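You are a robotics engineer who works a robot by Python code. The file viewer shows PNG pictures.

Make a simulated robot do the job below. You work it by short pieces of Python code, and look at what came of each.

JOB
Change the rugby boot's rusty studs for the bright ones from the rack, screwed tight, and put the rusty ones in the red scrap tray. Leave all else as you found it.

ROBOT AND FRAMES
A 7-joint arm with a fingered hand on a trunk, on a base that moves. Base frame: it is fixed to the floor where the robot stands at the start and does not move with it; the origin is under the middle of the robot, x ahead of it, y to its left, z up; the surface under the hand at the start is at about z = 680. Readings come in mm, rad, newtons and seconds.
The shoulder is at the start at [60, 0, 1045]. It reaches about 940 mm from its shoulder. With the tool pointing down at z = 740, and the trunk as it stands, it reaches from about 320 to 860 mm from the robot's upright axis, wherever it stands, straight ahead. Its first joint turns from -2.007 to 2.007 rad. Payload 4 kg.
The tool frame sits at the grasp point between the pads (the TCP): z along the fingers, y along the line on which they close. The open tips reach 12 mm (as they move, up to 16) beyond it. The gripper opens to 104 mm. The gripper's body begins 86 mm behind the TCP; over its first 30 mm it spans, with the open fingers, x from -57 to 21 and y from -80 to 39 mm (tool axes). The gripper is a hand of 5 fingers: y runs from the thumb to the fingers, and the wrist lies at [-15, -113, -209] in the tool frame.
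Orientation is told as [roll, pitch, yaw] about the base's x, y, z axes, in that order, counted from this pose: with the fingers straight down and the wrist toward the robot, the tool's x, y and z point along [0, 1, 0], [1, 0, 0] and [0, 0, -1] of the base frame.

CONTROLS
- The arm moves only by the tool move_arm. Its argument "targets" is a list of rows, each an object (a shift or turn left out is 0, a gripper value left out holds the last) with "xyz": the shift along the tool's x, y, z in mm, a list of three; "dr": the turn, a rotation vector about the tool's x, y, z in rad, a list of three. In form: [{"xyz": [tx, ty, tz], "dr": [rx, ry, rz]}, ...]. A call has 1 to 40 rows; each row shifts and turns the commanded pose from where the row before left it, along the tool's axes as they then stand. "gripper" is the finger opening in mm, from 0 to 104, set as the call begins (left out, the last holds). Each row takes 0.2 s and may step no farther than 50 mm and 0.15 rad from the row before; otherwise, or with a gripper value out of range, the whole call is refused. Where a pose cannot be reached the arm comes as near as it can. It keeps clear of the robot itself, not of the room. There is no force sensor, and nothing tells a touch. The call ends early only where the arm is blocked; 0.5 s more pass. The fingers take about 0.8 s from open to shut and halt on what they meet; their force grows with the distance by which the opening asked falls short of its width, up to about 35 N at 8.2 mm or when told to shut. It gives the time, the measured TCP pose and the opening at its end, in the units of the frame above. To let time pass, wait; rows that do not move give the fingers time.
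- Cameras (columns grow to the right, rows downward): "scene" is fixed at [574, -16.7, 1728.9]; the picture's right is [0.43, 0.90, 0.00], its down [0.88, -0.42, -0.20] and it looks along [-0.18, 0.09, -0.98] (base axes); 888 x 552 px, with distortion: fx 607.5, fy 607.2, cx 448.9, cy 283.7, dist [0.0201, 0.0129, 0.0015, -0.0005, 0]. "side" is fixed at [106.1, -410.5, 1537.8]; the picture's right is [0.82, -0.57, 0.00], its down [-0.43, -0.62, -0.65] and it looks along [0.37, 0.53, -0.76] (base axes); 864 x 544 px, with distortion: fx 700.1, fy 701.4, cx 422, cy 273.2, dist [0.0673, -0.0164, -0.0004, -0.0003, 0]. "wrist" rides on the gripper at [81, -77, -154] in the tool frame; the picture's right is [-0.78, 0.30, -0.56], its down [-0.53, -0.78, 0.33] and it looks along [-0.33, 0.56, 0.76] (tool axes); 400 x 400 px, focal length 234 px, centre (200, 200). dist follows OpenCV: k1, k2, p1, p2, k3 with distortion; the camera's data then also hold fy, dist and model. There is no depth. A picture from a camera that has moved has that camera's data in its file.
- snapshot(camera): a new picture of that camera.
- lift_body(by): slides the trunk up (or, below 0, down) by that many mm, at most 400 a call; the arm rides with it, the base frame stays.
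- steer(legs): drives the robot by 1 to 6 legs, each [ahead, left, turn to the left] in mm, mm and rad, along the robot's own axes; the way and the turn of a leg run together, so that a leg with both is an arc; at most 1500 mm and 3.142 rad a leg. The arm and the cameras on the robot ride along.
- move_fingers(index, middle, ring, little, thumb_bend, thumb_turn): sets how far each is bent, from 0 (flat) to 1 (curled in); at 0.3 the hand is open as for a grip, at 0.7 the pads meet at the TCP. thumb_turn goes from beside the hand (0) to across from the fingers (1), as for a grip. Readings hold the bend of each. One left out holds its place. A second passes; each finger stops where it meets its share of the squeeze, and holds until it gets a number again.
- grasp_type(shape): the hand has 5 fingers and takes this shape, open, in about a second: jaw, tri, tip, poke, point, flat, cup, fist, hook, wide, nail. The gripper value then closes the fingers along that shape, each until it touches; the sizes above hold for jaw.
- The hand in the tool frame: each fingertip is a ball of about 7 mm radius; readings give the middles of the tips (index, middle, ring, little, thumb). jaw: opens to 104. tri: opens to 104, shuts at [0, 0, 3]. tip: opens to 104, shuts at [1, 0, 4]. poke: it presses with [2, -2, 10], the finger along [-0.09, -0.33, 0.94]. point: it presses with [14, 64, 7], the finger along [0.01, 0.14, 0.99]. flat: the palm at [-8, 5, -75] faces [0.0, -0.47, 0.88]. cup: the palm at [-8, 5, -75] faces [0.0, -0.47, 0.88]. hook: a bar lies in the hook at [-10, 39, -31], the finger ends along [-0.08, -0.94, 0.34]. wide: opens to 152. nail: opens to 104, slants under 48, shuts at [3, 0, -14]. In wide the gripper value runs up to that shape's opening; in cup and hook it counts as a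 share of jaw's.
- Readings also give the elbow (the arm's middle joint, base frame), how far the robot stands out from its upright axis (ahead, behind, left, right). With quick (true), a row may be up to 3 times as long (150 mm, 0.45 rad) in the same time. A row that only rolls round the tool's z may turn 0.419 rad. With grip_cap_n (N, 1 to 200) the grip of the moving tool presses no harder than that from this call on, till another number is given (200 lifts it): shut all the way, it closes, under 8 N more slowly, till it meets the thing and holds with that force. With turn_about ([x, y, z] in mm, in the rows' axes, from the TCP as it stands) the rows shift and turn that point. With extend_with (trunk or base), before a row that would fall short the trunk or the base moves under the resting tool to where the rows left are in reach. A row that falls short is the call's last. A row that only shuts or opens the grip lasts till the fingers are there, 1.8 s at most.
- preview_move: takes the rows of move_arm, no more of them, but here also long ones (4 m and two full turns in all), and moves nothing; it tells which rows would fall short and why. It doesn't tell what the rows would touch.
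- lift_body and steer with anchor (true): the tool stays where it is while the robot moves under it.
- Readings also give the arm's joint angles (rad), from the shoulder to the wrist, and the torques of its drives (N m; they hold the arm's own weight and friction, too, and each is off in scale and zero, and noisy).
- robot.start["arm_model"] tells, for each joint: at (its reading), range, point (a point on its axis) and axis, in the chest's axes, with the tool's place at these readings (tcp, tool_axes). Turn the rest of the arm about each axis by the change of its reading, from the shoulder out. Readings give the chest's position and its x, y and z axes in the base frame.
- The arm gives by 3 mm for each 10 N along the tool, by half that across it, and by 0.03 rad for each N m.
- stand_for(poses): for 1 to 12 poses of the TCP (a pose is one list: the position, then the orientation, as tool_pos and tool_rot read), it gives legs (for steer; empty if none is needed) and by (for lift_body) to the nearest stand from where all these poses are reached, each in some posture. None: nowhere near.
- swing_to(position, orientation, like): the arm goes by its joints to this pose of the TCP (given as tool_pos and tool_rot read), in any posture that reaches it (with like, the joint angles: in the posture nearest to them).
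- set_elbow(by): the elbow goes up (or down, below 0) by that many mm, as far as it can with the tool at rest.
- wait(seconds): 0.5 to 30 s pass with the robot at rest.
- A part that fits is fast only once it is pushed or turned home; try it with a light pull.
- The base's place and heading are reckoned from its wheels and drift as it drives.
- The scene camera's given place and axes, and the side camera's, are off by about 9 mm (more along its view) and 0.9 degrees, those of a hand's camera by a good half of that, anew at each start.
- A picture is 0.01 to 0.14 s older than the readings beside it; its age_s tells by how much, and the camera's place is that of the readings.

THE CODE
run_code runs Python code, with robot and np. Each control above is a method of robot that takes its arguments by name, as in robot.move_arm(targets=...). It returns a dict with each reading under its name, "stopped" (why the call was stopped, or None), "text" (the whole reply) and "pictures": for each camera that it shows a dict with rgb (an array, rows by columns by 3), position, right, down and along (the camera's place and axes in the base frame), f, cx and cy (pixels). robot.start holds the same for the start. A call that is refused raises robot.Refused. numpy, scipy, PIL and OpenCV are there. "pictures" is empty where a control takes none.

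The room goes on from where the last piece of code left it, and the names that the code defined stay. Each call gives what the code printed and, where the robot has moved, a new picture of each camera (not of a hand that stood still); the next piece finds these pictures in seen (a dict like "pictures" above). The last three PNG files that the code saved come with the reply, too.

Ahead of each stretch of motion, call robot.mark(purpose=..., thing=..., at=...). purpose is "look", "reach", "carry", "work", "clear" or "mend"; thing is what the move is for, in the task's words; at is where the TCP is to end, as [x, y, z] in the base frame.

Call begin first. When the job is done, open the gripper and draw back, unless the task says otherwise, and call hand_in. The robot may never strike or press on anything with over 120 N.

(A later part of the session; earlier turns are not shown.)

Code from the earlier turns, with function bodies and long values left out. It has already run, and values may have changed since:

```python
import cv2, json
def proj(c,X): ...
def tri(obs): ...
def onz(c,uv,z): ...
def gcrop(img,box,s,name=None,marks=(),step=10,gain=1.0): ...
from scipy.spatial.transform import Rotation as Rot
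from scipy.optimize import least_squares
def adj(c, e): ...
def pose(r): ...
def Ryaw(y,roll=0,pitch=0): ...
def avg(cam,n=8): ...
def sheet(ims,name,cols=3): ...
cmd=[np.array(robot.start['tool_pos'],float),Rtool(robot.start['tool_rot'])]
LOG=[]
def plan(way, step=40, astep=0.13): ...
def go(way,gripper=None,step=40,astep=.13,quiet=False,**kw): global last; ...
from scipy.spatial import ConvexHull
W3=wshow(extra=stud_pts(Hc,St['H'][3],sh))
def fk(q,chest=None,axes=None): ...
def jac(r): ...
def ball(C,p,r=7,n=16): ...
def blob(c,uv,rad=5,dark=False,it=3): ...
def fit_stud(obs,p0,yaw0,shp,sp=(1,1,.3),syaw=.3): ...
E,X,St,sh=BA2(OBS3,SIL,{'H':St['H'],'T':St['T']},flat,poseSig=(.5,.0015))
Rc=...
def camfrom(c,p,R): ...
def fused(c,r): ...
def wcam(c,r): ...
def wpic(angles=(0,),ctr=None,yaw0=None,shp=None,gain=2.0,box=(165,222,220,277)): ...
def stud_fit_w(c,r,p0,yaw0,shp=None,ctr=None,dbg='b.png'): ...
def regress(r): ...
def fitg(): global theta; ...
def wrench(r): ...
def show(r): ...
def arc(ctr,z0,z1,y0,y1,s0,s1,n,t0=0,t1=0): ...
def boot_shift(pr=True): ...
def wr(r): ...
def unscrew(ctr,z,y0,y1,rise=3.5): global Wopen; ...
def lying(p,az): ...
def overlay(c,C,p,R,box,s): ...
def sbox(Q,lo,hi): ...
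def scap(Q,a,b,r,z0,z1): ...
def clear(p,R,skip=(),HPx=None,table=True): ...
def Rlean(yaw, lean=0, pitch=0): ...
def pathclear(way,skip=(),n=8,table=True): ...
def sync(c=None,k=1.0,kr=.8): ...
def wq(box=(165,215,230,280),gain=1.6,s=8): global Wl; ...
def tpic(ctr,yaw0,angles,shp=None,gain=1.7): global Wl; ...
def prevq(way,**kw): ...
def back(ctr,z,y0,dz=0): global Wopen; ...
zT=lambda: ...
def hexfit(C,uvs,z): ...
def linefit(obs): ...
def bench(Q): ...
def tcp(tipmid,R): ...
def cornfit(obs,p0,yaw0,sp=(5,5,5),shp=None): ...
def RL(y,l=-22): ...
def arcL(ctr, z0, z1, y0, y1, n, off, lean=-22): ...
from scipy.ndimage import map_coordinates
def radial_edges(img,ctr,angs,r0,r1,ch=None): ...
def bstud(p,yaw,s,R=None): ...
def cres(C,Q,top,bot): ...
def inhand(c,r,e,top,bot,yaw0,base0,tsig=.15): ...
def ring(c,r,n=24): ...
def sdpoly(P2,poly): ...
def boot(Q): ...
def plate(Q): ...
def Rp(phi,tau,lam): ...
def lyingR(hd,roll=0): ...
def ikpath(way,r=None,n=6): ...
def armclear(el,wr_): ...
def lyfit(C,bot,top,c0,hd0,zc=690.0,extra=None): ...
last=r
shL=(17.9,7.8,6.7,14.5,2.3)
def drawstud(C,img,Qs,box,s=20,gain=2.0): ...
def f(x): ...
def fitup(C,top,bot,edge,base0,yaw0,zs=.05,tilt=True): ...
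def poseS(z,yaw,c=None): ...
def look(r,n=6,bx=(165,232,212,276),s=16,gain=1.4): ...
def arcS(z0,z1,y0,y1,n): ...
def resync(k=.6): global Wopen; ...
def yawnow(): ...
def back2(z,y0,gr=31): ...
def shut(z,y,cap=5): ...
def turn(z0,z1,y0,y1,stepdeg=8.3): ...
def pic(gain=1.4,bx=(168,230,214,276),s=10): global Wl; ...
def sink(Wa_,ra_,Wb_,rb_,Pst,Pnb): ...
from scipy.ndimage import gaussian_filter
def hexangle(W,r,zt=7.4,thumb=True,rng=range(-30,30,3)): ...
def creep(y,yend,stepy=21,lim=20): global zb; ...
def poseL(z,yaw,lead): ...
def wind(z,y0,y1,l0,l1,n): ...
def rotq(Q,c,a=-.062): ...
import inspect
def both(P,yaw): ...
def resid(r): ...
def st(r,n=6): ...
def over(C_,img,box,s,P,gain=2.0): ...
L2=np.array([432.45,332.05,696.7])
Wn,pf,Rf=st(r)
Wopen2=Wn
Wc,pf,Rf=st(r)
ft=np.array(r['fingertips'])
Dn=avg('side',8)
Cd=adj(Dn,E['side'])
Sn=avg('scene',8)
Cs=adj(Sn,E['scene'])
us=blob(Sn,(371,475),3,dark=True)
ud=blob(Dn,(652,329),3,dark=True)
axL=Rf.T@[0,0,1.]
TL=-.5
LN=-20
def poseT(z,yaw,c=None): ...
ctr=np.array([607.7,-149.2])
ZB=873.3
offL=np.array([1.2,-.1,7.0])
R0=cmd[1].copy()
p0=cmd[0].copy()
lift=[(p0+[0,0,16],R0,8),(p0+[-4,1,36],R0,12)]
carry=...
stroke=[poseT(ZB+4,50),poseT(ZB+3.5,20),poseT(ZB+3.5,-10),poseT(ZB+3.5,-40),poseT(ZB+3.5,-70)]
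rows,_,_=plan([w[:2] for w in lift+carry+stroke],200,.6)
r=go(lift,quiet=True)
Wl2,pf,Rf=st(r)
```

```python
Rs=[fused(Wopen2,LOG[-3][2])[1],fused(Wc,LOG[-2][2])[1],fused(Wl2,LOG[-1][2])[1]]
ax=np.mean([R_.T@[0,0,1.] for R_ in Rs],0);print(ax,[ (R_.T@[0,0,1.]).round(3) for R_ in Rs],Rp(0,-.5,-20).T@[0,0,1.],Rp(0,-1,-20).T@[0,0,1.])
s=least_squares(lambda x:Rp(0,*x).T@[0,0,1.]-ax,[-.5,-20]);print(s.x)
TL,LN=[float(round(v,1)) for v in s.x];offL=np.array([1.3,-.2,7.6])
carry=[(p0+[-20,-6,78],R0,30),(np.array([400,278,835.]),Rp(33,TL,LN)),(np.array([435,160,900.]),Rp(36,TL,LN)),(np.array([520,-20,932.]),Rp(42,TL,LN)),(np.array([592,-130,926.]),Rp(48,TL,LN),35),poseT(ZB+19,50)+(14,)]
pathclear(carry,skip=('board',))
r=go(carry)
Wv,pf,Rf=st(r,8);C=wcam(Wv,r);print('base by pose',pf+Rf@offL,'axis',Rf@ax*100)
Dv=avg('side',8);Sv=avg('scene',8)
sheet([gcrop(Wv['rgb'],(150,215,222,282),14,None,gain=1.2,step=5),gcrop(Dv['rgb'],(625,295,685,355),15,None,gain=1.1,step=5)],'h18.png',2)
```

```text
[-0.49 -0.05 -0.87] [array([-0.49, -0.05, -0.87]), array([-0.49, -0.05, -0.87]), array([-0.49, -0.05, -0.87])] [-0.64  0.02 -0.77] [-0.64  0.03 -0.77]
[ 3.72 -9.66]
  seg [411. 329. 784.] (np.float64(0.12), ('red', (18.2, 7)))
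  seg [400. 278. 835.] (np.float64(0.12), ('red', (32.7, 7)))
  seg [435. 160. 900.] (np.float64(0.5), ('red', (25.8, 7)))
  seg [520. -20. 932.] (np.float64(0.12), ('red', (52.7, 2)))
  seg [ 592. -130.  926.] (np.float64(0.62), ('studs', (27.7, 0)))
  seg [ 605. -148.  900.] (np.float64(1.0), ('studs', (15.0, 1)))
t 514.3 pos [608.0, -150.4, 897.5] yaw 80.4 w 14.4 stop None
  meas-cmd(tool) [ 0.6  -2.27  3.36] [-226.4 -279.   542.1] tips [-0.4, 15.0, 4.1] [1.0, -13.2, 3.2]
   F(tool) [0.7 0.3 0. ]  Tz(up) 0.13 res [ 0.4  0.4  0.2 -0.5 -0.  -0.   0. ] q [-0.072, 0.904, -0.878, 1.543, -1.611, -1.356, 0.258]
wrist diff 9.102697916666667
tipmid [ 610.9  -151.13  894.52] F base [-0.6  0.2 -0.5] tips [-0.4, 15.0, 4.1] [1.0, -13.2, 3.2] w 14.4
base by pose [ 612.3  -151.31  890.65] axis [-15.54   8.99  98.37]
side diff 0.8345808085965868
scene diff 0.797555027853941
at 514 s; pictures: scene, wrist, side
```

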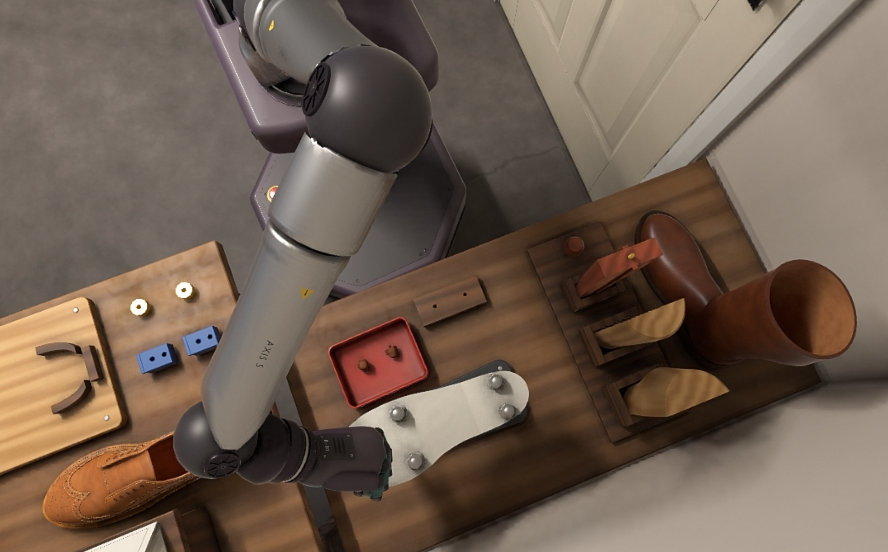

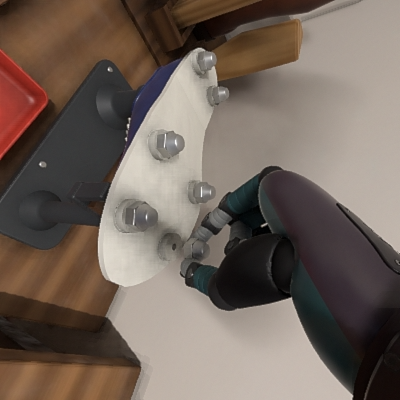

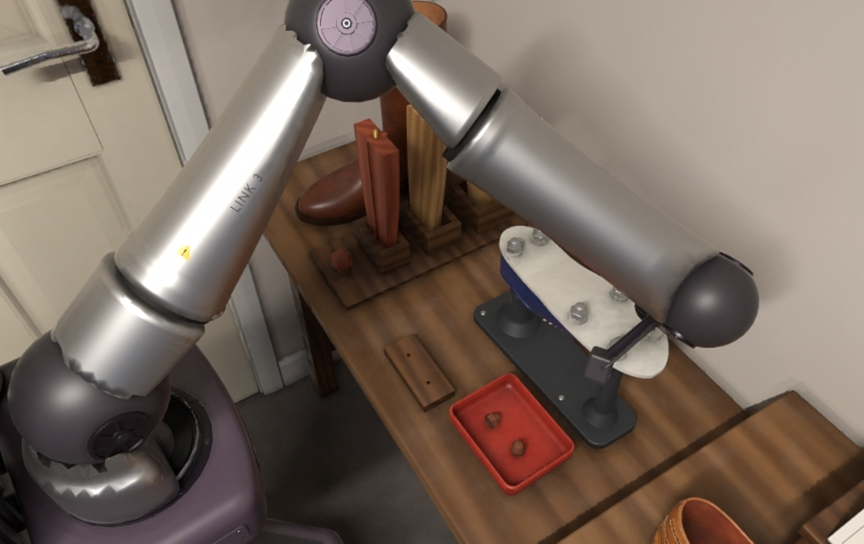

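```python
R0=np.array([[0,1,0],[1,0,0],[0,0,-1.]])
import types,dis,builtins
used={}
for n,f in list(globals().items()):
    if isinstance(f,types.FunctionType) and f.__globals__ is globals():
        def gl(co):
            s_={i.argval for i in dis.get_instructions(co) if i.opname=='LOAD_GLOBAL'}
            for k in co.co_consts:
                if isinstance(k,types.CodeType): s_|=gl(k)
            return s_
        for g in gl(f.__code__):
            if g in globals() and not isinstance(globals()[g],(types.FunctionType,types.ModuleType,type)): used.setdefault(g,[]).append(n)
for g,v in used.items(): print(g,v[:6])
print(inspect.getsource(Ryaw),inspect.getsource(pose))
r=last;pf,Rf=fused(Wv,r);print(pf-cmd[0],Rot.from_matrix(Rf@cmd[1].T).as_rotvec()*1000)
Rs_=[fused(Wopen2,LOG[-4][2])[1],fused(Wc,LOG[-3][2])[1],fused(Wl2,LOG[-2][2])[1]]
axS=np.mean([R_.T@[0,0,1.] for R_ in Rs_],0);print(axS*100)
sol=least_squares(lambda x:Rp(0,*x).T@[0,0,1.]-axS,[-.5,-20]);print(sol.x)
print('base by pose',pf+Rf@offL,'axis',Rf@axS*100)
sheet([gcrop(Wv['rgb'],(150,215,222,282),14,None,gain=1.4,step=5)],'h18.png',1)
```

```text
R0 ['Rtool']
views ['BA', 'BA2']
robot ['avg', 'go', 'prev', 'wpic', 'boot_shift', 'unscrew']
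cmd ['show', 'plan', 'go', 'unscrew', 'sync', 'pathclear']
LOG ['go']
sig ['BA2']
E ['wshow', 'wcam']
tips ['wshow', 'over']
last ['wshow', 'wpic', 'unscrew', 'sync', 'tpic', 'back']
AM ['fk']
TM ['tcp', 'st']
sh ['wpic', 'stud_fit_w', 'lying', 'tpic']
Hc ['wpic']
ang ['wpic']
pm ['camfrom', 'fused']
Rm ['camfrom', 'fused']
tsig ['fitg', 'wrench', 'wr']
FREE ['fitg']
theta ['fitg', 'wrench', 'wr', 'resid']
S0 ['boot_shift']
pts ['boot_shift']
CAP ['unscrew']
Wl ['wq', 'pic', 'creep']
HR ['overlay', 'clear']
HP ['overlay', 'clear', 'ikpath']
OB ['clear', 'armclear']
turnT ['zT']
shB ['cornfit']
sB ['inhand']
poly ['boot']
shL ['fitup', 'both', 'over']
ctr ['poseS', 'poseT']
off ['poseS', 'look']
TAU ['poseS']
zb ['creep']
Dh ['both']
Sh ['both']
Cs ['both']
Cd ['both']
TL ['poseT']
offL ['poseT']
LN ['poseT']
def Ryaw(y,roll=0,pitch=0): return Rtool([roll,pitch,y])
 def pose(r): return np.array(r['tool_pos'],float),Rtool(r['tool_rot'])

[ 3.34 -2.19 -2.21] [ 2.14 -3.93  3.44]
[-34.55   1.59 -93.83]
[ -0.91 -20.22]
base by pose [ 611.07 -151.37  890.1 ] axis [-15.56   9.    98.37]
at 514 s; pictures: h18.png
```

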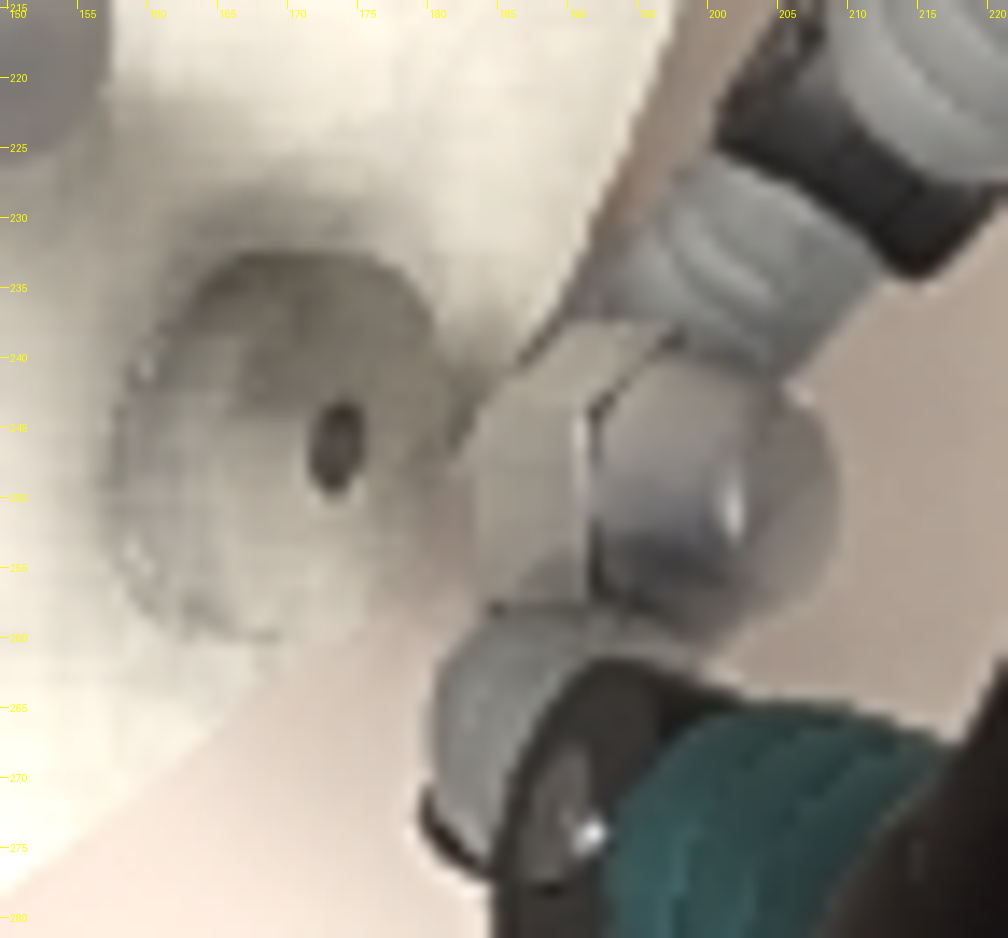

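```python
TL,LN=-.9,-20.2
C_v=wcam(Wv,last);uh_v=blob(Wv,(173.4,246.4),4,dark=True);print(uh_v,onz(C_v,uh_v,ZB))
sync(Wv)
Y0=62
way=[poseT(ZB+16,70)+(20,.11),poseT(ZB+13,Y0)+(20,.11)]
pathclear(way,skip=('boot',))
for q,el,w in ikpath(way): print(q.round(2),el.round(),w.round(),armclear(el,w))
r=go(way)
Wv2,pf,Rf=st(r,8);C=wcam(Wv2,r);print('base by pose',pf+Rf@offL,'axis',Rf@axS*100)
Qs=bstud(pf+Rf@offL,np.radians(Y0),shL,Rot.align_vectors([Rf@axS],[[0,0,1.]])[0].as_matrix())
sheet([gcrop(Wv2['rgb'],(155,222,217,275),16,None,gain=1.4,step=5),drawstud(C,Wv2['rgb'],[Qs],(155,222,217,275),16,1.4)],'h19.png',2)
```

```text
[173.31 245.68] [ 608.68 -149.89  873.3 ]
sync [ 3.34 -2.19 -2.21] [ 2.1 -3.9  3.4]
  seg [ 606. -149.  897.] (np.float64(0.25), ('studs', (14.2, 1)))
  seg [ 606. -148.  894.] (np.float64(1.0), ('studs', (12.8, 1)))
[-0.08  0.92 -0.89  1.5  -1.63 -1.36  0.56] [ 339.   21. 1257.] [ 512. -238. 1096.] [(185.0, 'studs'), (187.9, 'shoe')]
[-0.12  0.9  -0.91  1.57 -1.58 -1.26  0.62] [ 334.   33. 1263.] [ 501. -224. 1093.] [(179.6, 'studs'), (188.9, 'shoe')]
t 515.8 pos [606.2, -148.1, 894.3] yaw 62.5 w 14.1 stop None
  meas-cmd(tool) [ 0.26  0.2  -0.54] [ 0.5 -1.9  7.9] tips [0.0, 14.1, 4.0] [-0.4, -14.6, 2.9]
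   F(tool) [ 0.4  0.2 -0.2]  Tz(up) -0.10 res [-0.6 -0.4 -0.3  0.2 -0.   0.1  0. ] q [-0.119, 0.895, -0.904, 1.573, -1.583, -1.26, 0.613]
wrist diff 7.1409625
tipmid [ 607.09 -148.23  891.02] F base [-0.3  0.4  0. ] tips [0.0, 14.1, 4.0] [-0.4, -14.6, 2.9] w 14.1
base by pose [ 607.38 -147.97  886.92] axis [ -0.21   0.05 100.  ]
at 516 s; pictures: scene, wrist, side, h19.png
```

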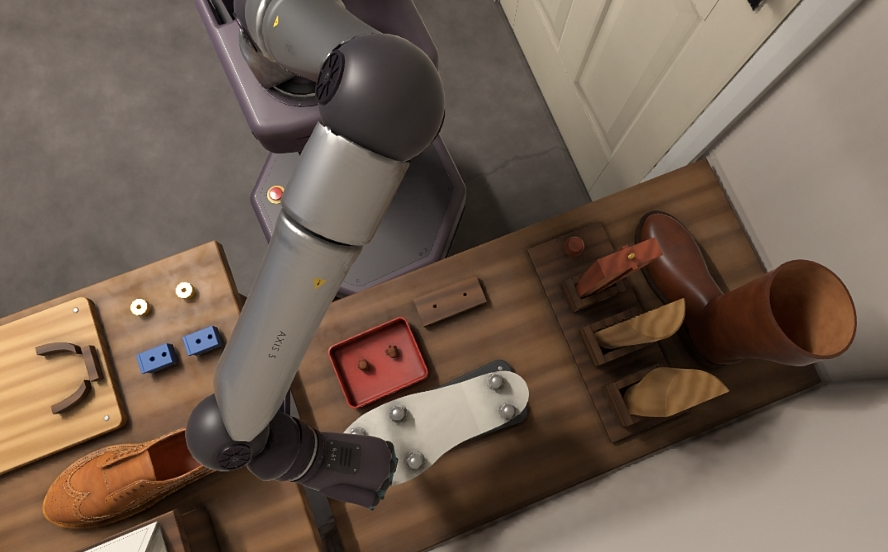

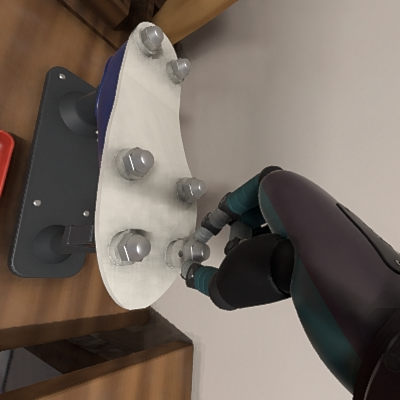

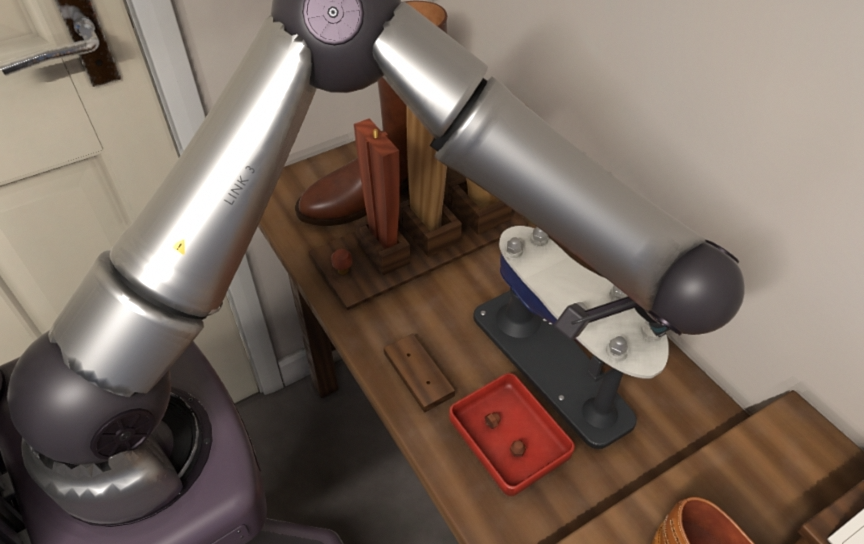

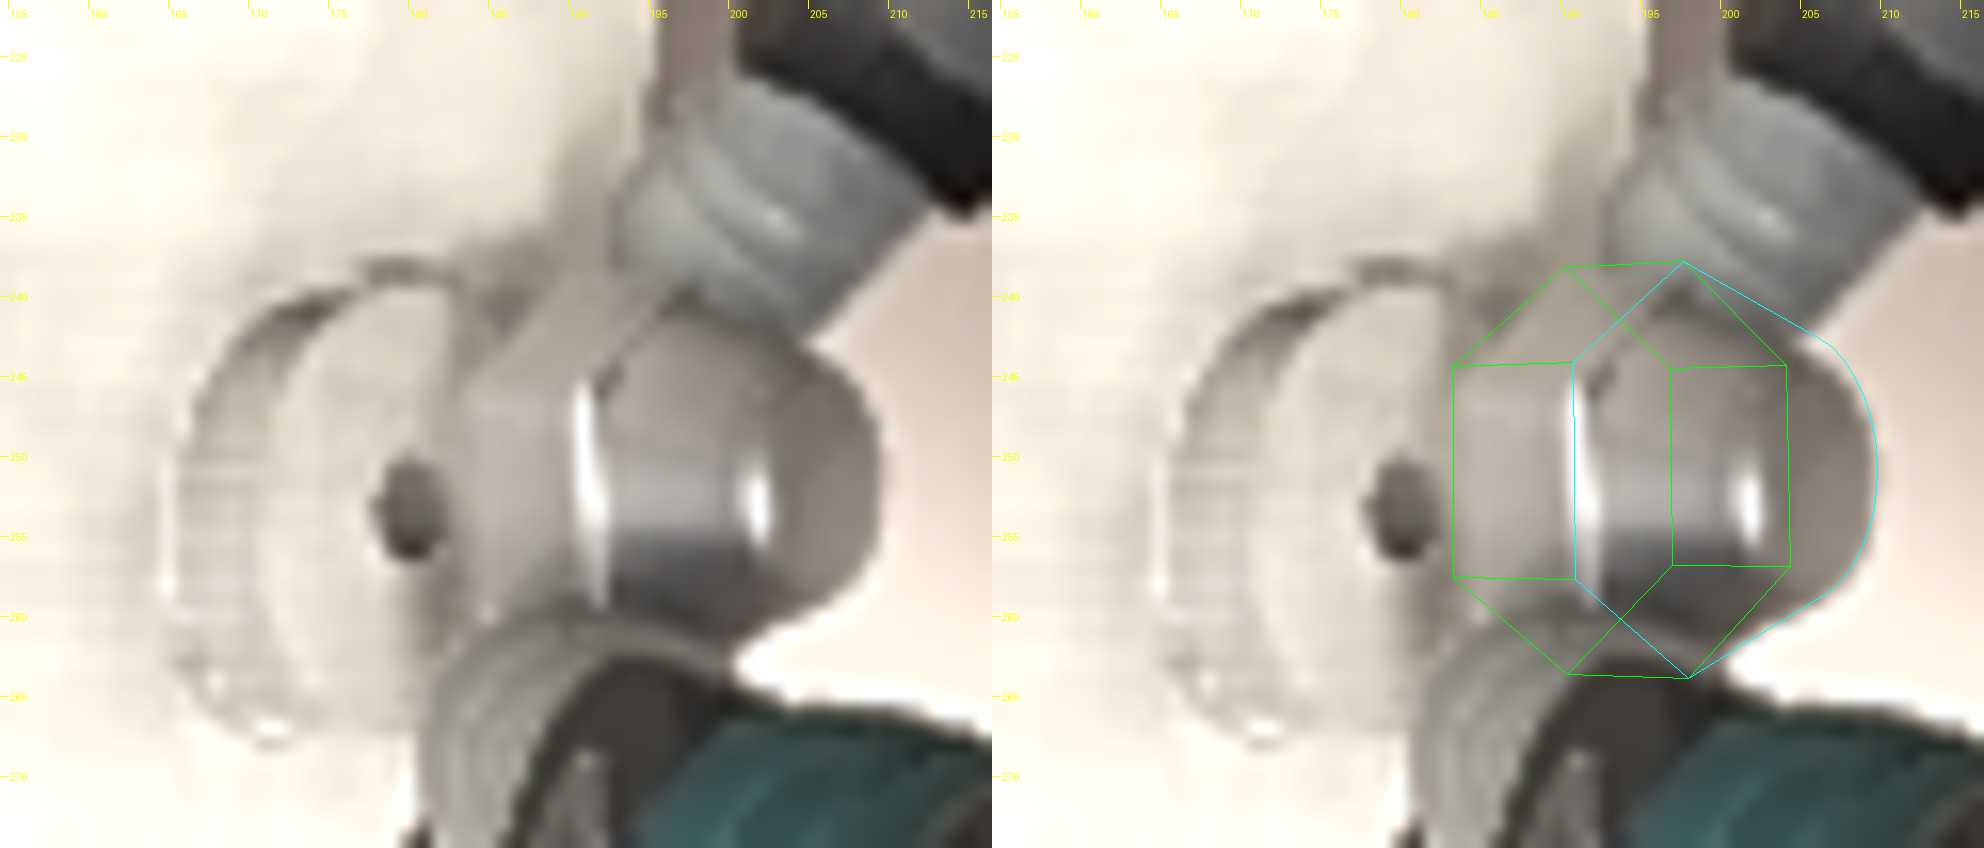

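```python
Wv2=avg('wrist',16);pf,Rf=fused(Wv2,r);C=wcam(Wv2,r)
uh=np.array([180.0,253.3]);eh=radial_edges(Wv2['rgb'],uh,range(0,360,30),1,5);print(eh.mean(0),eh.round(1).tolist())
print('hole',onz(C,eh.mean(0),ZB),tri([(C_v,(173.4,246.4)),(C,eh.mean(0))]))
edge=radial_edges(Wv2['rgb'],(201,251.7),[-50,-35,-20,-5,10,25,40,55],6,11);print(edge.round(1).tolist())
b0=pf+Rf@offL
x,Rr=fitup(C,[(190.8,245.0),(192.2,259.0),(197.3,239.0)],[(183.3,245.8)],edge,b0,66,tilt=False);print(Rf.T@(x[:3]-pf))
x2,Rr2=fitup(C,[(190.8,245.0),(192.2,259.0),(197.3,239.0)],[(183.3,245.8)],edge,b0,66,tilt=True);print(Rf.T@(x2[:3]-pf))
g=cv2.cvtColor(Wv2['rgb'],cv2.COLOR_RGB2GRAY).astype(float);gg=np.clip((g-100)/80*255,0,255).astype(np.uint8)
sheet([gcrop(np.dstack([gg]*3),(172,230,214,270),22,None,step=5),drawstud(C,Wv2['rgb'],[bstud(x[:3],x[3],shL)],(172,230,214,270),22,1.3)],'h20.png',2)
```

```text
wrist diff 1.5139
[180.12 253.35] [[182.5, 253.3], [182.5, 254.8], [181.5, 255.9], [180.0, 256.5], [178.6, 255.8], [178.1, 254.4], [177.7, 253.3], [178.3, 252.3], [178.6, 251.0], [180.0, 250.2], [181.5, 250.8], [182.1, 252.1]]
hole [ 609.99 -149.99  873.3 ] (array([ 611.34, -149.9 ,  871.85]), [0.2, 0.2])
[[207.0, 244.6], [208.5, 246.4], [209.4, 248.6], [209.6, 250.9], [209.5, 253.2], [209.4, 255.6], [208.1, 257.7], [206.3, 259.2]]
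base [ 607.22 -148.67  886.91] flats 63.6 axis [  0.   0. 100.] rms 0.9
[ 1.13 -0.9   7.65]
base [ 606.82 -149.03  886.91] flats 62.4 axis [ 5.   3.7 99.8] rms 0.68
[ 1.3  -1.4   7.58]
at 516 s; pictures: h20.png
```

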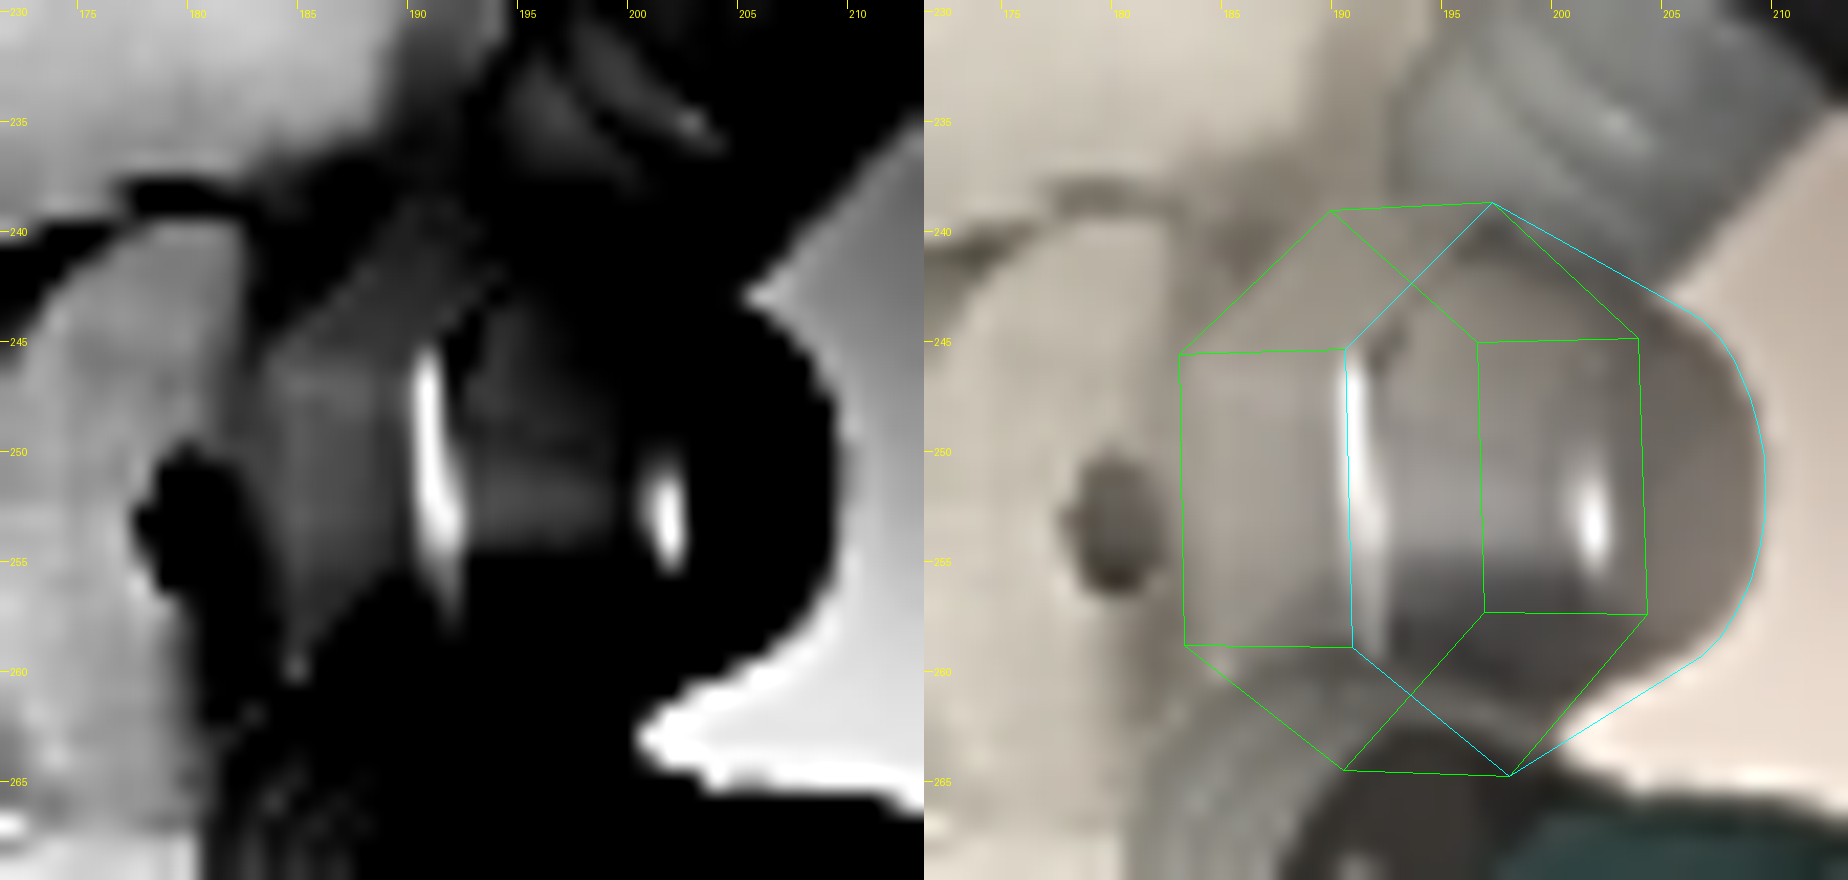

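```python
def edgefit(C_,img,P,yaw,shp=None,rad=2.5,sg=.6,yr=range(-30,30,4)):
    # fits x,y (z fixed) and flats of a seated stud by its outline and hex edges
    g=np.log(img.astype(float).mean(2).clip(15,235));gy,gx=np.gradient(gaussian_filter(g,sg))
    def score(x):
        Q=bstud(np.array([x[0],x[1],P[2]]),np.radians(x[2]),shL);uv=proj(C_,Q);hv=ConvexHull(uv).vertices;pp=uv[hv];seg=list(zip(pp,np.roll(pp,-1,0)))
        vd=C_['position']-Q[:6].mean(0);vd/=np.linalg.norm(vd);c0=Q[:6].mean(0)
        for k in range(6):
            k2=(k+1)%6;m=(Q[k]+Q[k2])/2-c0;m/=np.linalg.norm(m)
            if m@vd>.25: seg.append((uv[6+k],uv[6+k2]))
        A=[];N=[];Wt=[]
        for a,b in seg:
            L=np.linalg.norm(b-a);n=max(1,int(np.ceil(L/.7)));t=(np.arange(n)+.5)/n
            A.append(a+(b-a)*t[:,None]);N.append(np.tile([-(b-a)[1]/L,(b-a)[0]/L],(n,1)));Wt.append(np.full(n,L/n))
        A,N,Wt=np.vstack(A),np.vstack(N),np.concatenate(Wt)
        X_=map_coordinates(gx,[A[:,1],A[:,0]],order=1);Y_=map_coordinates(gy,[A[:,1],A[:,0]],order=1)
        al=np.abs(X_*N[:,0]+Y_*N[:,1]);tg=np.abs(-X_*N[:,1]+Y_*N[:,0])
        return float(((np.tanh(al/.2)-.6*np.tanh(tg/.2))*Wt).sum()/Wt.sum())
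    best=max((score([P[0]+dx,P[1]+dy,yaw+a]),dx,dy,a) for dx in np.arange(-rad,rad+.1,1.) for dy in np.arange(-rad,rad+.1,1.) for a in yr)
    from scipy.optimize import minimize
    x0=np.array([P[0]+best[1],P[1]+best[2],yaw+best[3]])
    s_=minimize(lambda x:-score(x),x0,method='Nelder-Mead',options=dict(initial_simplex=np.vstack([x0,x0+np.diag([.5,.5,3])]),xatol=.02,fatol=1e-4))
    return s_.x,-s_.fun
Cs=adj(Sn,E['scene']);Cd=adj(Dn,E['side'])
NB=[(555.5,-145),(616.5,-88),(552.5,-84),(568,53),(612,50)]
print([onz(Cs,u,885).round(1) for u in ((356,436),(415,461),(397,413),(496,382),(507,410))])
NB=[onz(Cs,u,885)[:2] for u in ((356.5,436.5),(415.5,461),(397.5,413.5),(496,382.5),(507,410.5))]
res_={};ims=[]
for nm,C_,im,s_,hw in (('scene',Cs,Sn['rgb'],13,13),('side',Cd,Dn['rgb'],11,15),('wrist',C,Wv2['rgb'],7,24)):
    res_[nm]=[]
    for p in NB:
        x_,sc_=edgefit(C_,im,np.r_[p,ZB],25,rad=3,yr=range(-8,9,4));res_[nm].append(x_);print(nm,x_.round(2),round(sc_,2))
        u=proj(C_,np.r_[x_[:2],ZB+7])[0].round().astype(int)
        ims.append(drawstud(C_,im,[bstud(np.r_[x_[:2],ZB],np.radians(x_[2]),shL)],(u[0]-hw,u[1]-hw,u[0]+hw,u[1]+hw),s_,1.1))
sheet(ims,'h21.png',5)
```

```text
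[array([ 554.6, -144.5,  885. ]), array([616.4, -87.9, 885. ]), array([550.9, -84. , 885. ]), array([570.6,  52.1, 885. ]), array([609.6,  49.2, 885. ])]
scene [ 554.24 -145.5    28.26] 0.45
scene [615.87 -89.09  20.86] 0.37
scene [550.99 -84.58  23.3 ] 0.44
scene [572.33  50.91   8.49] 0.38
scene [613.78  53.46  13.03] 0.43
side [ 553.52 -146.34   23.97] 0.45
side [616.63 -88.75  23.59] 0.29
side [551.33 -84.68  24.61] 0.4
side [573.75  57.33  31.78] 0.21
side [608.11  53.11  32.86] 0.15
wrist [ 555.92 -146.7    25.97] 0.45
wrist [619.71 -89.27  21.08] 0.24
wrist [554.24 -84.61  25.87] 0.44
wrist [569.63  56.57  32.99] 0.2
wrist [604.32  54.18  29.09] 0.17
at 516 s; pictures: h21.png
```

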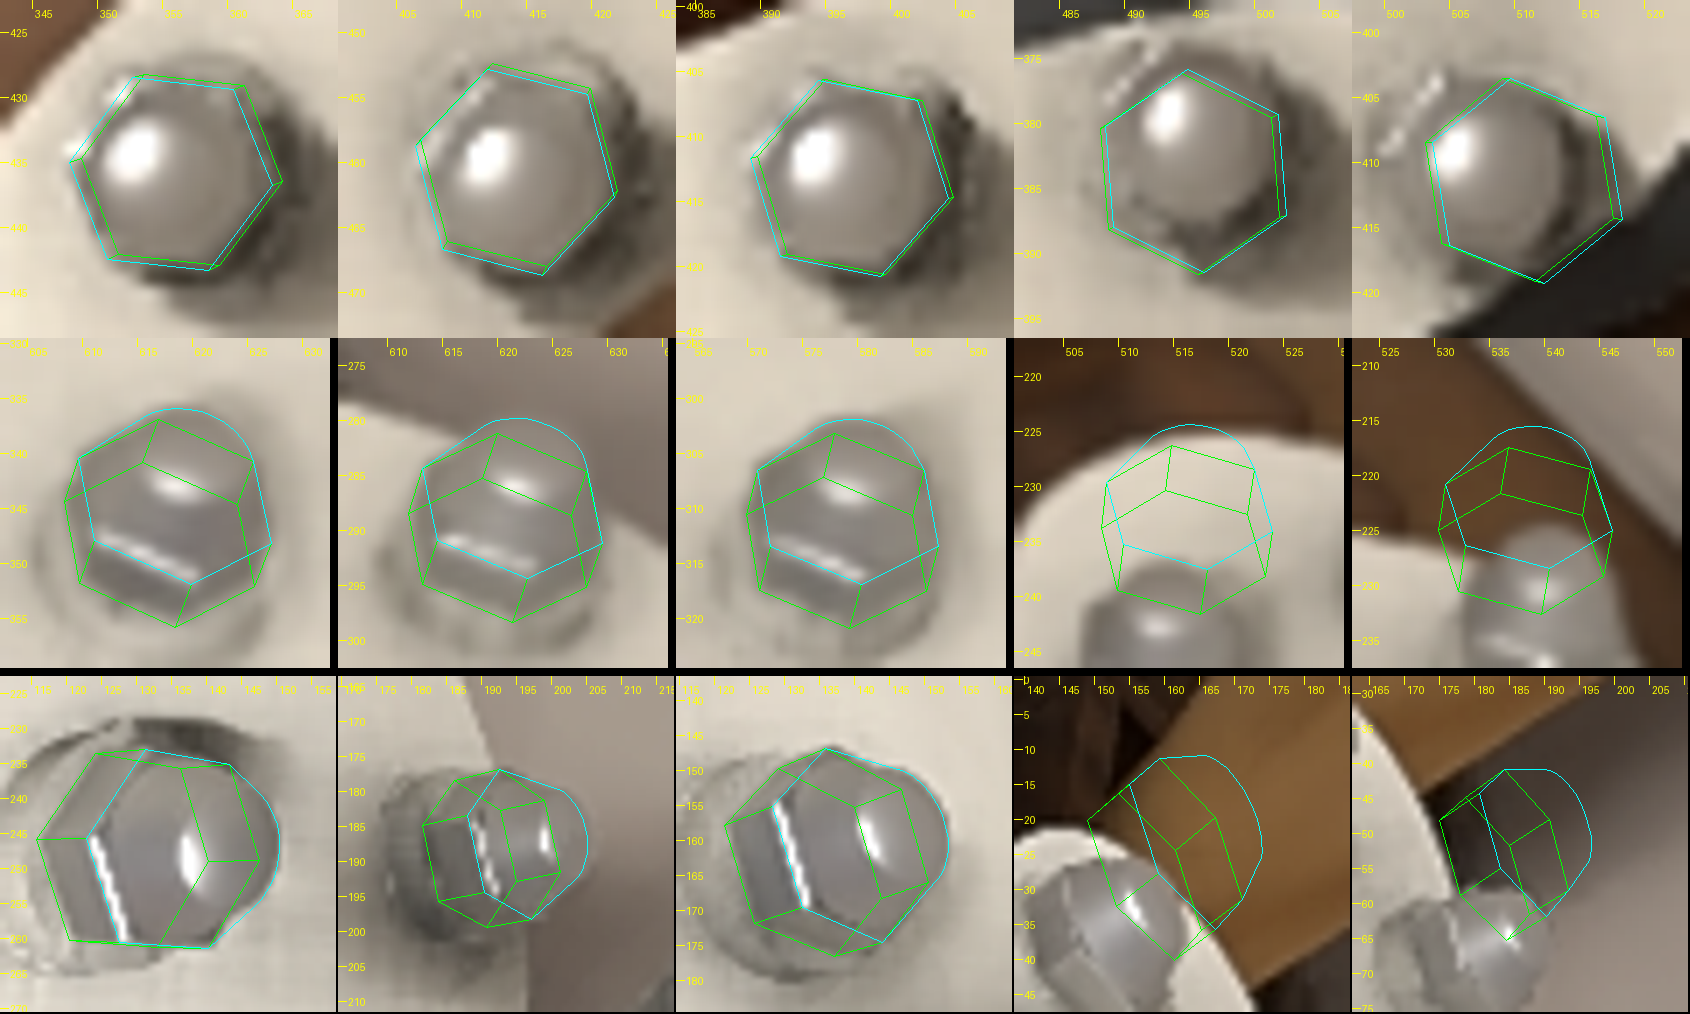

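```python
offL=np.array([1.15,-1.0,7.65])
Cref,Wref,pref,Rref=C,Wv2,pf.copy(),Rf.copy()
ZR=874.3   # boss top in the frame of the reference picture
hole=onz(Cref,(180.1,253.35),ZR);print('hole',hole,'stud',pref+Rref@offL)
FP=[onz(Cref,u,z) for u,z in (((131,247),ZR+8),((136,162),ZR+8),((191,188),ZR+8),((171,253),ZR-1),((152,40),862),((179,70),862),((37,203),690),((62,76),690))];FR=[16,15,11,8,11,10,6,6]
def track(W,r,pr=True):
    C1=wcam(W,r);obs=[]
    for P,rad in zip(FP,FR):
        u0=proj(Cref,P)[0];u1=proj(C1,P)[0];x0,y0=u0.round().astype(int)
        A=cv2.cvtColor(Wref['rgb'],cv2.COLOR_RGB2GRAY)[y0-rad:y0+rad+1,x0-rad:x0+rad+1].astype(np.float32);B=cv2.cvtColor(W['rgb'],cv2.COLOR_RGB2GRAY).astype(np.float32)
        e=np.eye(3)[:2];Jm=np.linalg.lstsq(proj(Cref,P+e)-u0,proj(C1,P+e)-u1,rcond=None)[0].T
        M=np.c_[Jm,u1-Jm@(u0-[x0-rad,y0-rad])].astype(np.float32)
        try: cc,M=cv2.findTransformECC(A,B,M,cv2.MOTION_TRANSLATION,(3,100,1e-6),None,1)
        except Exception as ex: continue
        if cc>.85: obs.append((P,M[:,:2]@(u0-[x0-rad,y0-rad])+M[:,2],cc))
    pf,Rf=fused(W,r)
    def cam(x):
        Rx=Rot.from_rotvec(x[3:]).as_matrix();return adj(camfrom(W,pf+x[:3],Rx@Rf),E['wrist'])
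    f=lambda x:np.r_[((proj(cam(x),[o[0] for o in obs])-np.array([o[1] for o in obs]))/.15).ravel(),x[:3]/1.,x[3:]/.004]
    s_=least_squares(f,np.zeros(6),loss='soft_l1',x_scale=[1,1,1,.004,.004,.004]);x=s_.x
    pc,Rc=pf+x[:3],Rot.from_rotvec(x[3:]).as_matrix()@Rf
    if pr: print('track n',len(obs),'corr',x[:3].round(2),'rms',np.sqrt(np.mean(s_.fun[:-6]**2)).round(2),'stud-hole',(pc+Rc@offL-hole).round(2),'axis',(Rc@axS*100).round(1))
    return cam(x),pc,Rc
robot.mark(purpose='work',thing='second bright stud into the toe socket',at=poseT(ZB+4,Y0)[0].round().tolist())
dlt=hole+[0,0,7.2]-(pref+Rref@offL);print(dlt)
r=go([(cmd[0]+dlt*[1,1,.5],cmd[1]),(cmd[0]+dlt,cmd[1])],quiet=True)
W3,pf,Rf=st(r,10);C3,pc,Rc=track(W3,r)
sheet([gcrop(W3['rgb'],(160,228,214,274),17,None,gain=1.3,step=5,marks=proj(C3,ring(hole,11.9))),drawstud(C3,W3['rgb'],[bstud(pc+Rc@offL,np.radians(64),shL)],(160,228,214,274),17,1.3)],'h22.png',2)
```

```text
hole [ 608.83 -150.01  874.3 ] stud [ 607.15 -148.75  886.91]
[ 1.68 -1.25 -5.41]
wrist diff 6.861822916666667
tipmid [ 609.51 -150.93  884.59] F base [ 0.6 -0.5 -1.3] tips [0.0, 14.1, 4.0] [-0.4, -14.6, 2.9] w 14.4
Traceback (most recent call last):
  File "code205", line 27, in <module>
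    W3,pf,Rf=st(r,10);C3,pc,Rc=track(W3,r)
                               ~~~~~^^^^^^
  File "code205", line 20, in track
    s_=least_squares(f,np.zeros(6),loss='soft_l1',x_scale=[1,1,1,.004,.004,.004]);x=s_.x
  File "code205", line 19, in <lambda>
    f=lambda x:np.r_[((proj(cam(x),[o[0] for o in obs])-np.array([o[1] for o in obs]))/.15).ravel(),x[:3]/1.,x[3:]/.004]
                       ~~~~^^^^^^^^^^^^^^^^^^^^^^^^^^^^
  File "code2", line 13, in proj
    Y=(X-np.array(c['position']))@R.T
       ~^~~~~~~~~~~~~~~~~~~~~~~~
ValueError: operands could not be broadcast together with shapes (1,0) (3,)
at 516 s; pictures: scene, wrist, side
```

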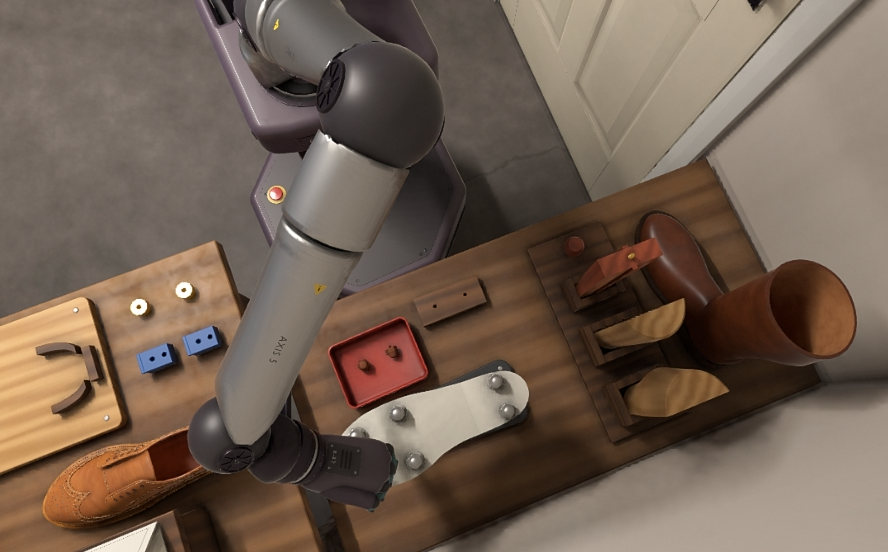

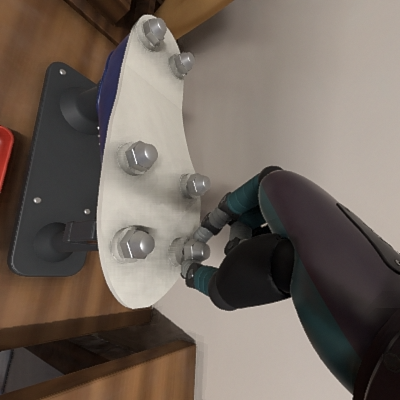

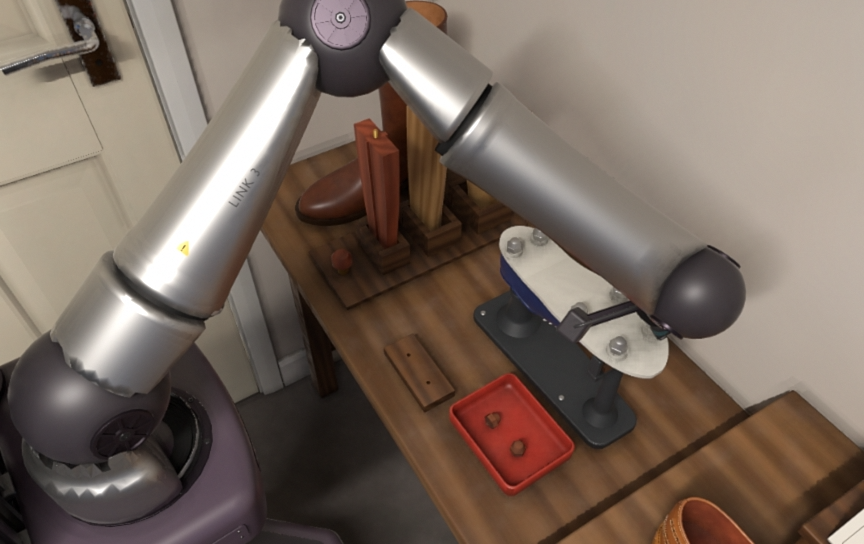

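```python
def track(W,r,pr=True):
    C1=wcam(W,r);obs=[]
    A_=gaussian_filter(Wref['rgb'].astype(float).mean(2),.7);B_=gaussian_filter(W['rgb'].astype(float).mean(2),.7)
    for P,rad in zip(FP,FR):
        u0=proj(Cref,P)[0];u1=proj(C1,P)[0]
        if min(u1)<rad or max(u1)>399-rad: continue
        vd=Cref['position']-P;vd/=np.linalg.norm(vd);n=vd+[0,0,1.];n/=np.linalg.norm(n);e1=np.cross(n,[0,1,0.]);e1/=np.linalg.norm(e1);e=np.array([e1,np.cross(n,e1)])
        Jm=np.linalg.solve(proj(Cref,P+e)-u0,proj(C1,P+e)-u1)
        yy,xx=np.mgrid[-rad:rad+1,-rad:rad+1];k=np.hypot(xx,yy)<=rad;d=np.c_[xx[k],yy[k]].astype(float)
        a=map_coordinates(A_,(u0+d)[:,::-1].T,order=1);a=(a-a.mean())/a.std()
        def g(t):
            b=map_coordinates(B_,(u1+t+d@Jm)[:,::-1].T,order=1);return (b-b.mean())/(b.std()+1e-6)-a
        t0=min(((float((g(np.array([i,j]))**2).mean()),i,j) for i in np.arange(-3,3.1,1) for j in np.arange(-3,3.1,1)))[1:]
        s_=least_squares(g,np.array(t0)+.01,diff_step=None,x_scale=1,jac='3-point',loss='soft_l1',f_scale=.3);cc=1-np.mean(s_.fun**2)/2
        if cc>.8: obs.append((P,u1+s_.x,cc))
    pf,Rf=fused(W,r)
    def cam(x):
        Rx=Rot.from_rotvec(x[3:]).as_matrix();return adj(camfrom(W,pf+x[:3],Rx@Rf),E['wrist'])
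    f=lambda x:np.r_[((proj(cam(x),[o[0] for o in obs])-np.array([o[1] for o in obs]))/.15).ravel(),x[:3]/1.,x[3:]/.004]
    s_=least_squares(f,np.zeros(6),loss='soft_l1',x_scale=[1,1,1,.004,.004,.004]);x=s_.x
    pc,Rc=pf+x[:3],Rot.from_rotvec(x[3:]).as_matrix()@Rf
    if pr: print('track n',len(obs),'corr',x[:3].round(2),'rms',np.sqrt(np.mean(s_.fun[:-6]**2)).round(2),'stud-hole',(pc+Rc@offL-hole).round(2),'axis',(Rc@axS*100).round(1))
    return cam(x),pc,Rc
C3,pc,Rc=track(W3,r)
sheet([gcrop(W3['rgb'],(160,228,214,274),17,None,gain=1.3,step=5,marks=proj(C3,ring(hole,11.9))),drawstud(C3,W3['rgb'],[bstud(pc+Rc@offL,np.radians(64),shL)],(160,228,214,274),17,1.3)],'h22.png',2)
```

```text
track n 7 corr [ 0.2   0.83 -0.15] rms 0.53 stud-hole [ 0.93 -0.61  6.03] axis [ -0.1   0.2 100. ]
at 516 s; pictures: h22.png
```

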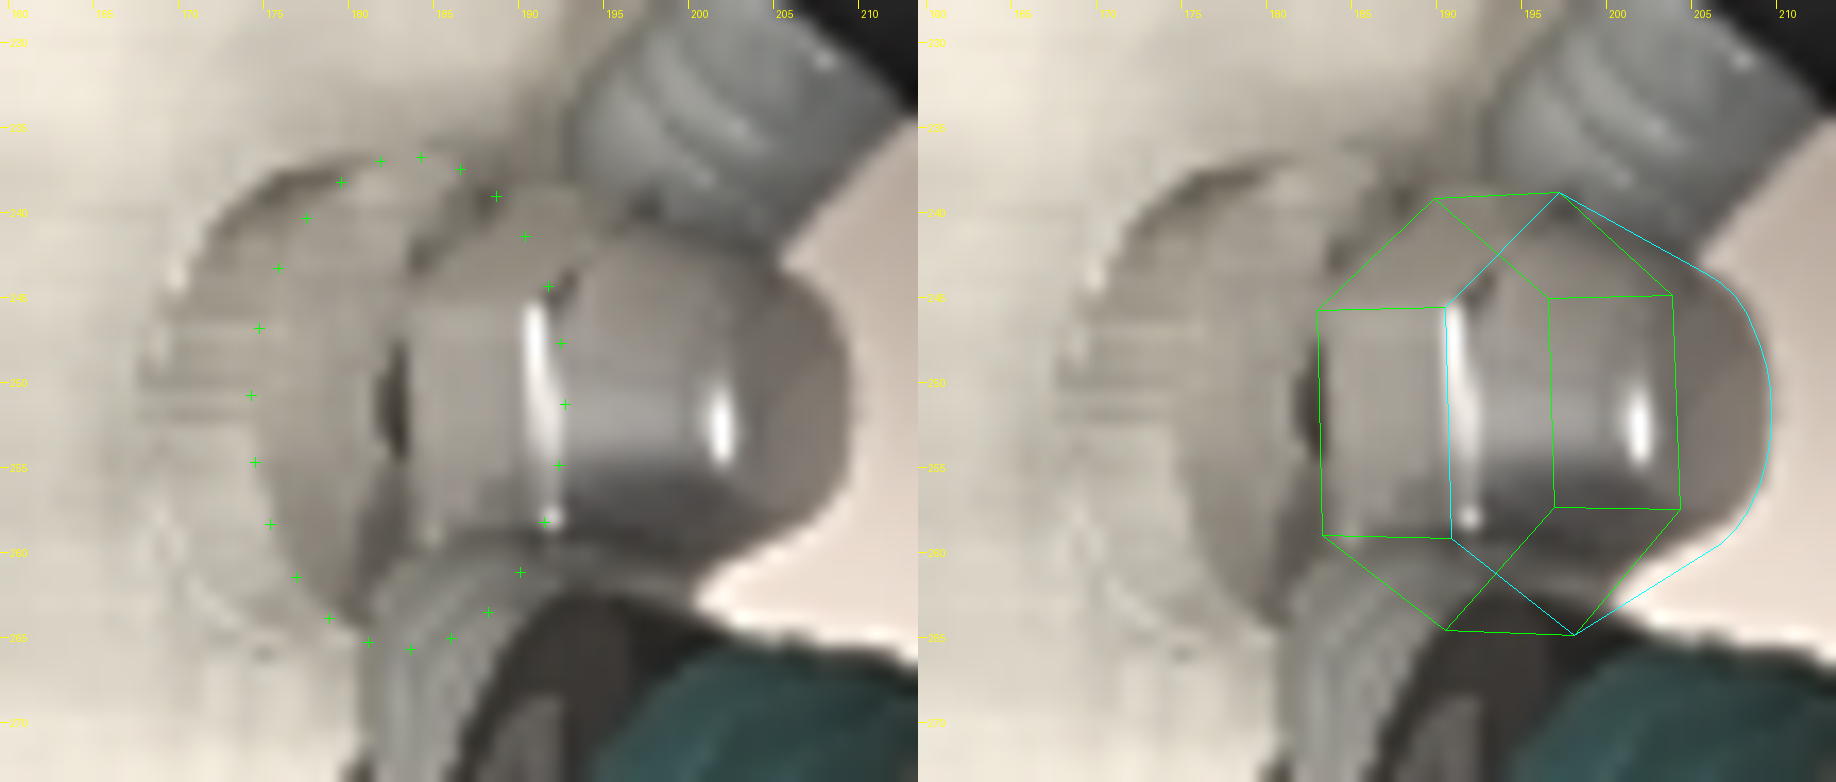

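```python
def step(d,n=10,name='h23.png'):
    global W3,C3,pc,Rc,r
    r=go([(cmd[0]+np.array(d,float),cmd[1])],quiet=True)
    W3,pf,Rf=st(r,n);C3,pc,Rc=track(W3,r)
    sheet([gcrop(W3['rgb'],(160,228,214,274),17,None,gain=1.3,step=5,marks=proj(C3,np.vstack([ring(hole,11.9),hole]))),drawstud(C3,W3['rgb'],[bstud(pc+Rc@offL,np.radians(64),shL)],(160,228,214,274),17,1.3)],name,2)
step([-.9,.7,.1])
```

```text
wrist diff 2.25115625
tipmid [ 608.28 -150.04  885.44] F base [-0.2  0.2 -0.4] tips [0.0, 14.1, 4.0] [-0.4, -14.6, 2.9] w 14.4
track n 7 corr [ 0.81  0.9  -0.93] rms 0.36 stud-hole [0.33 0.34 6.1 ] axis [ -0.2   0.2 100. ]
at 517 s; pictures: scene, wrist, side, h23.png
```

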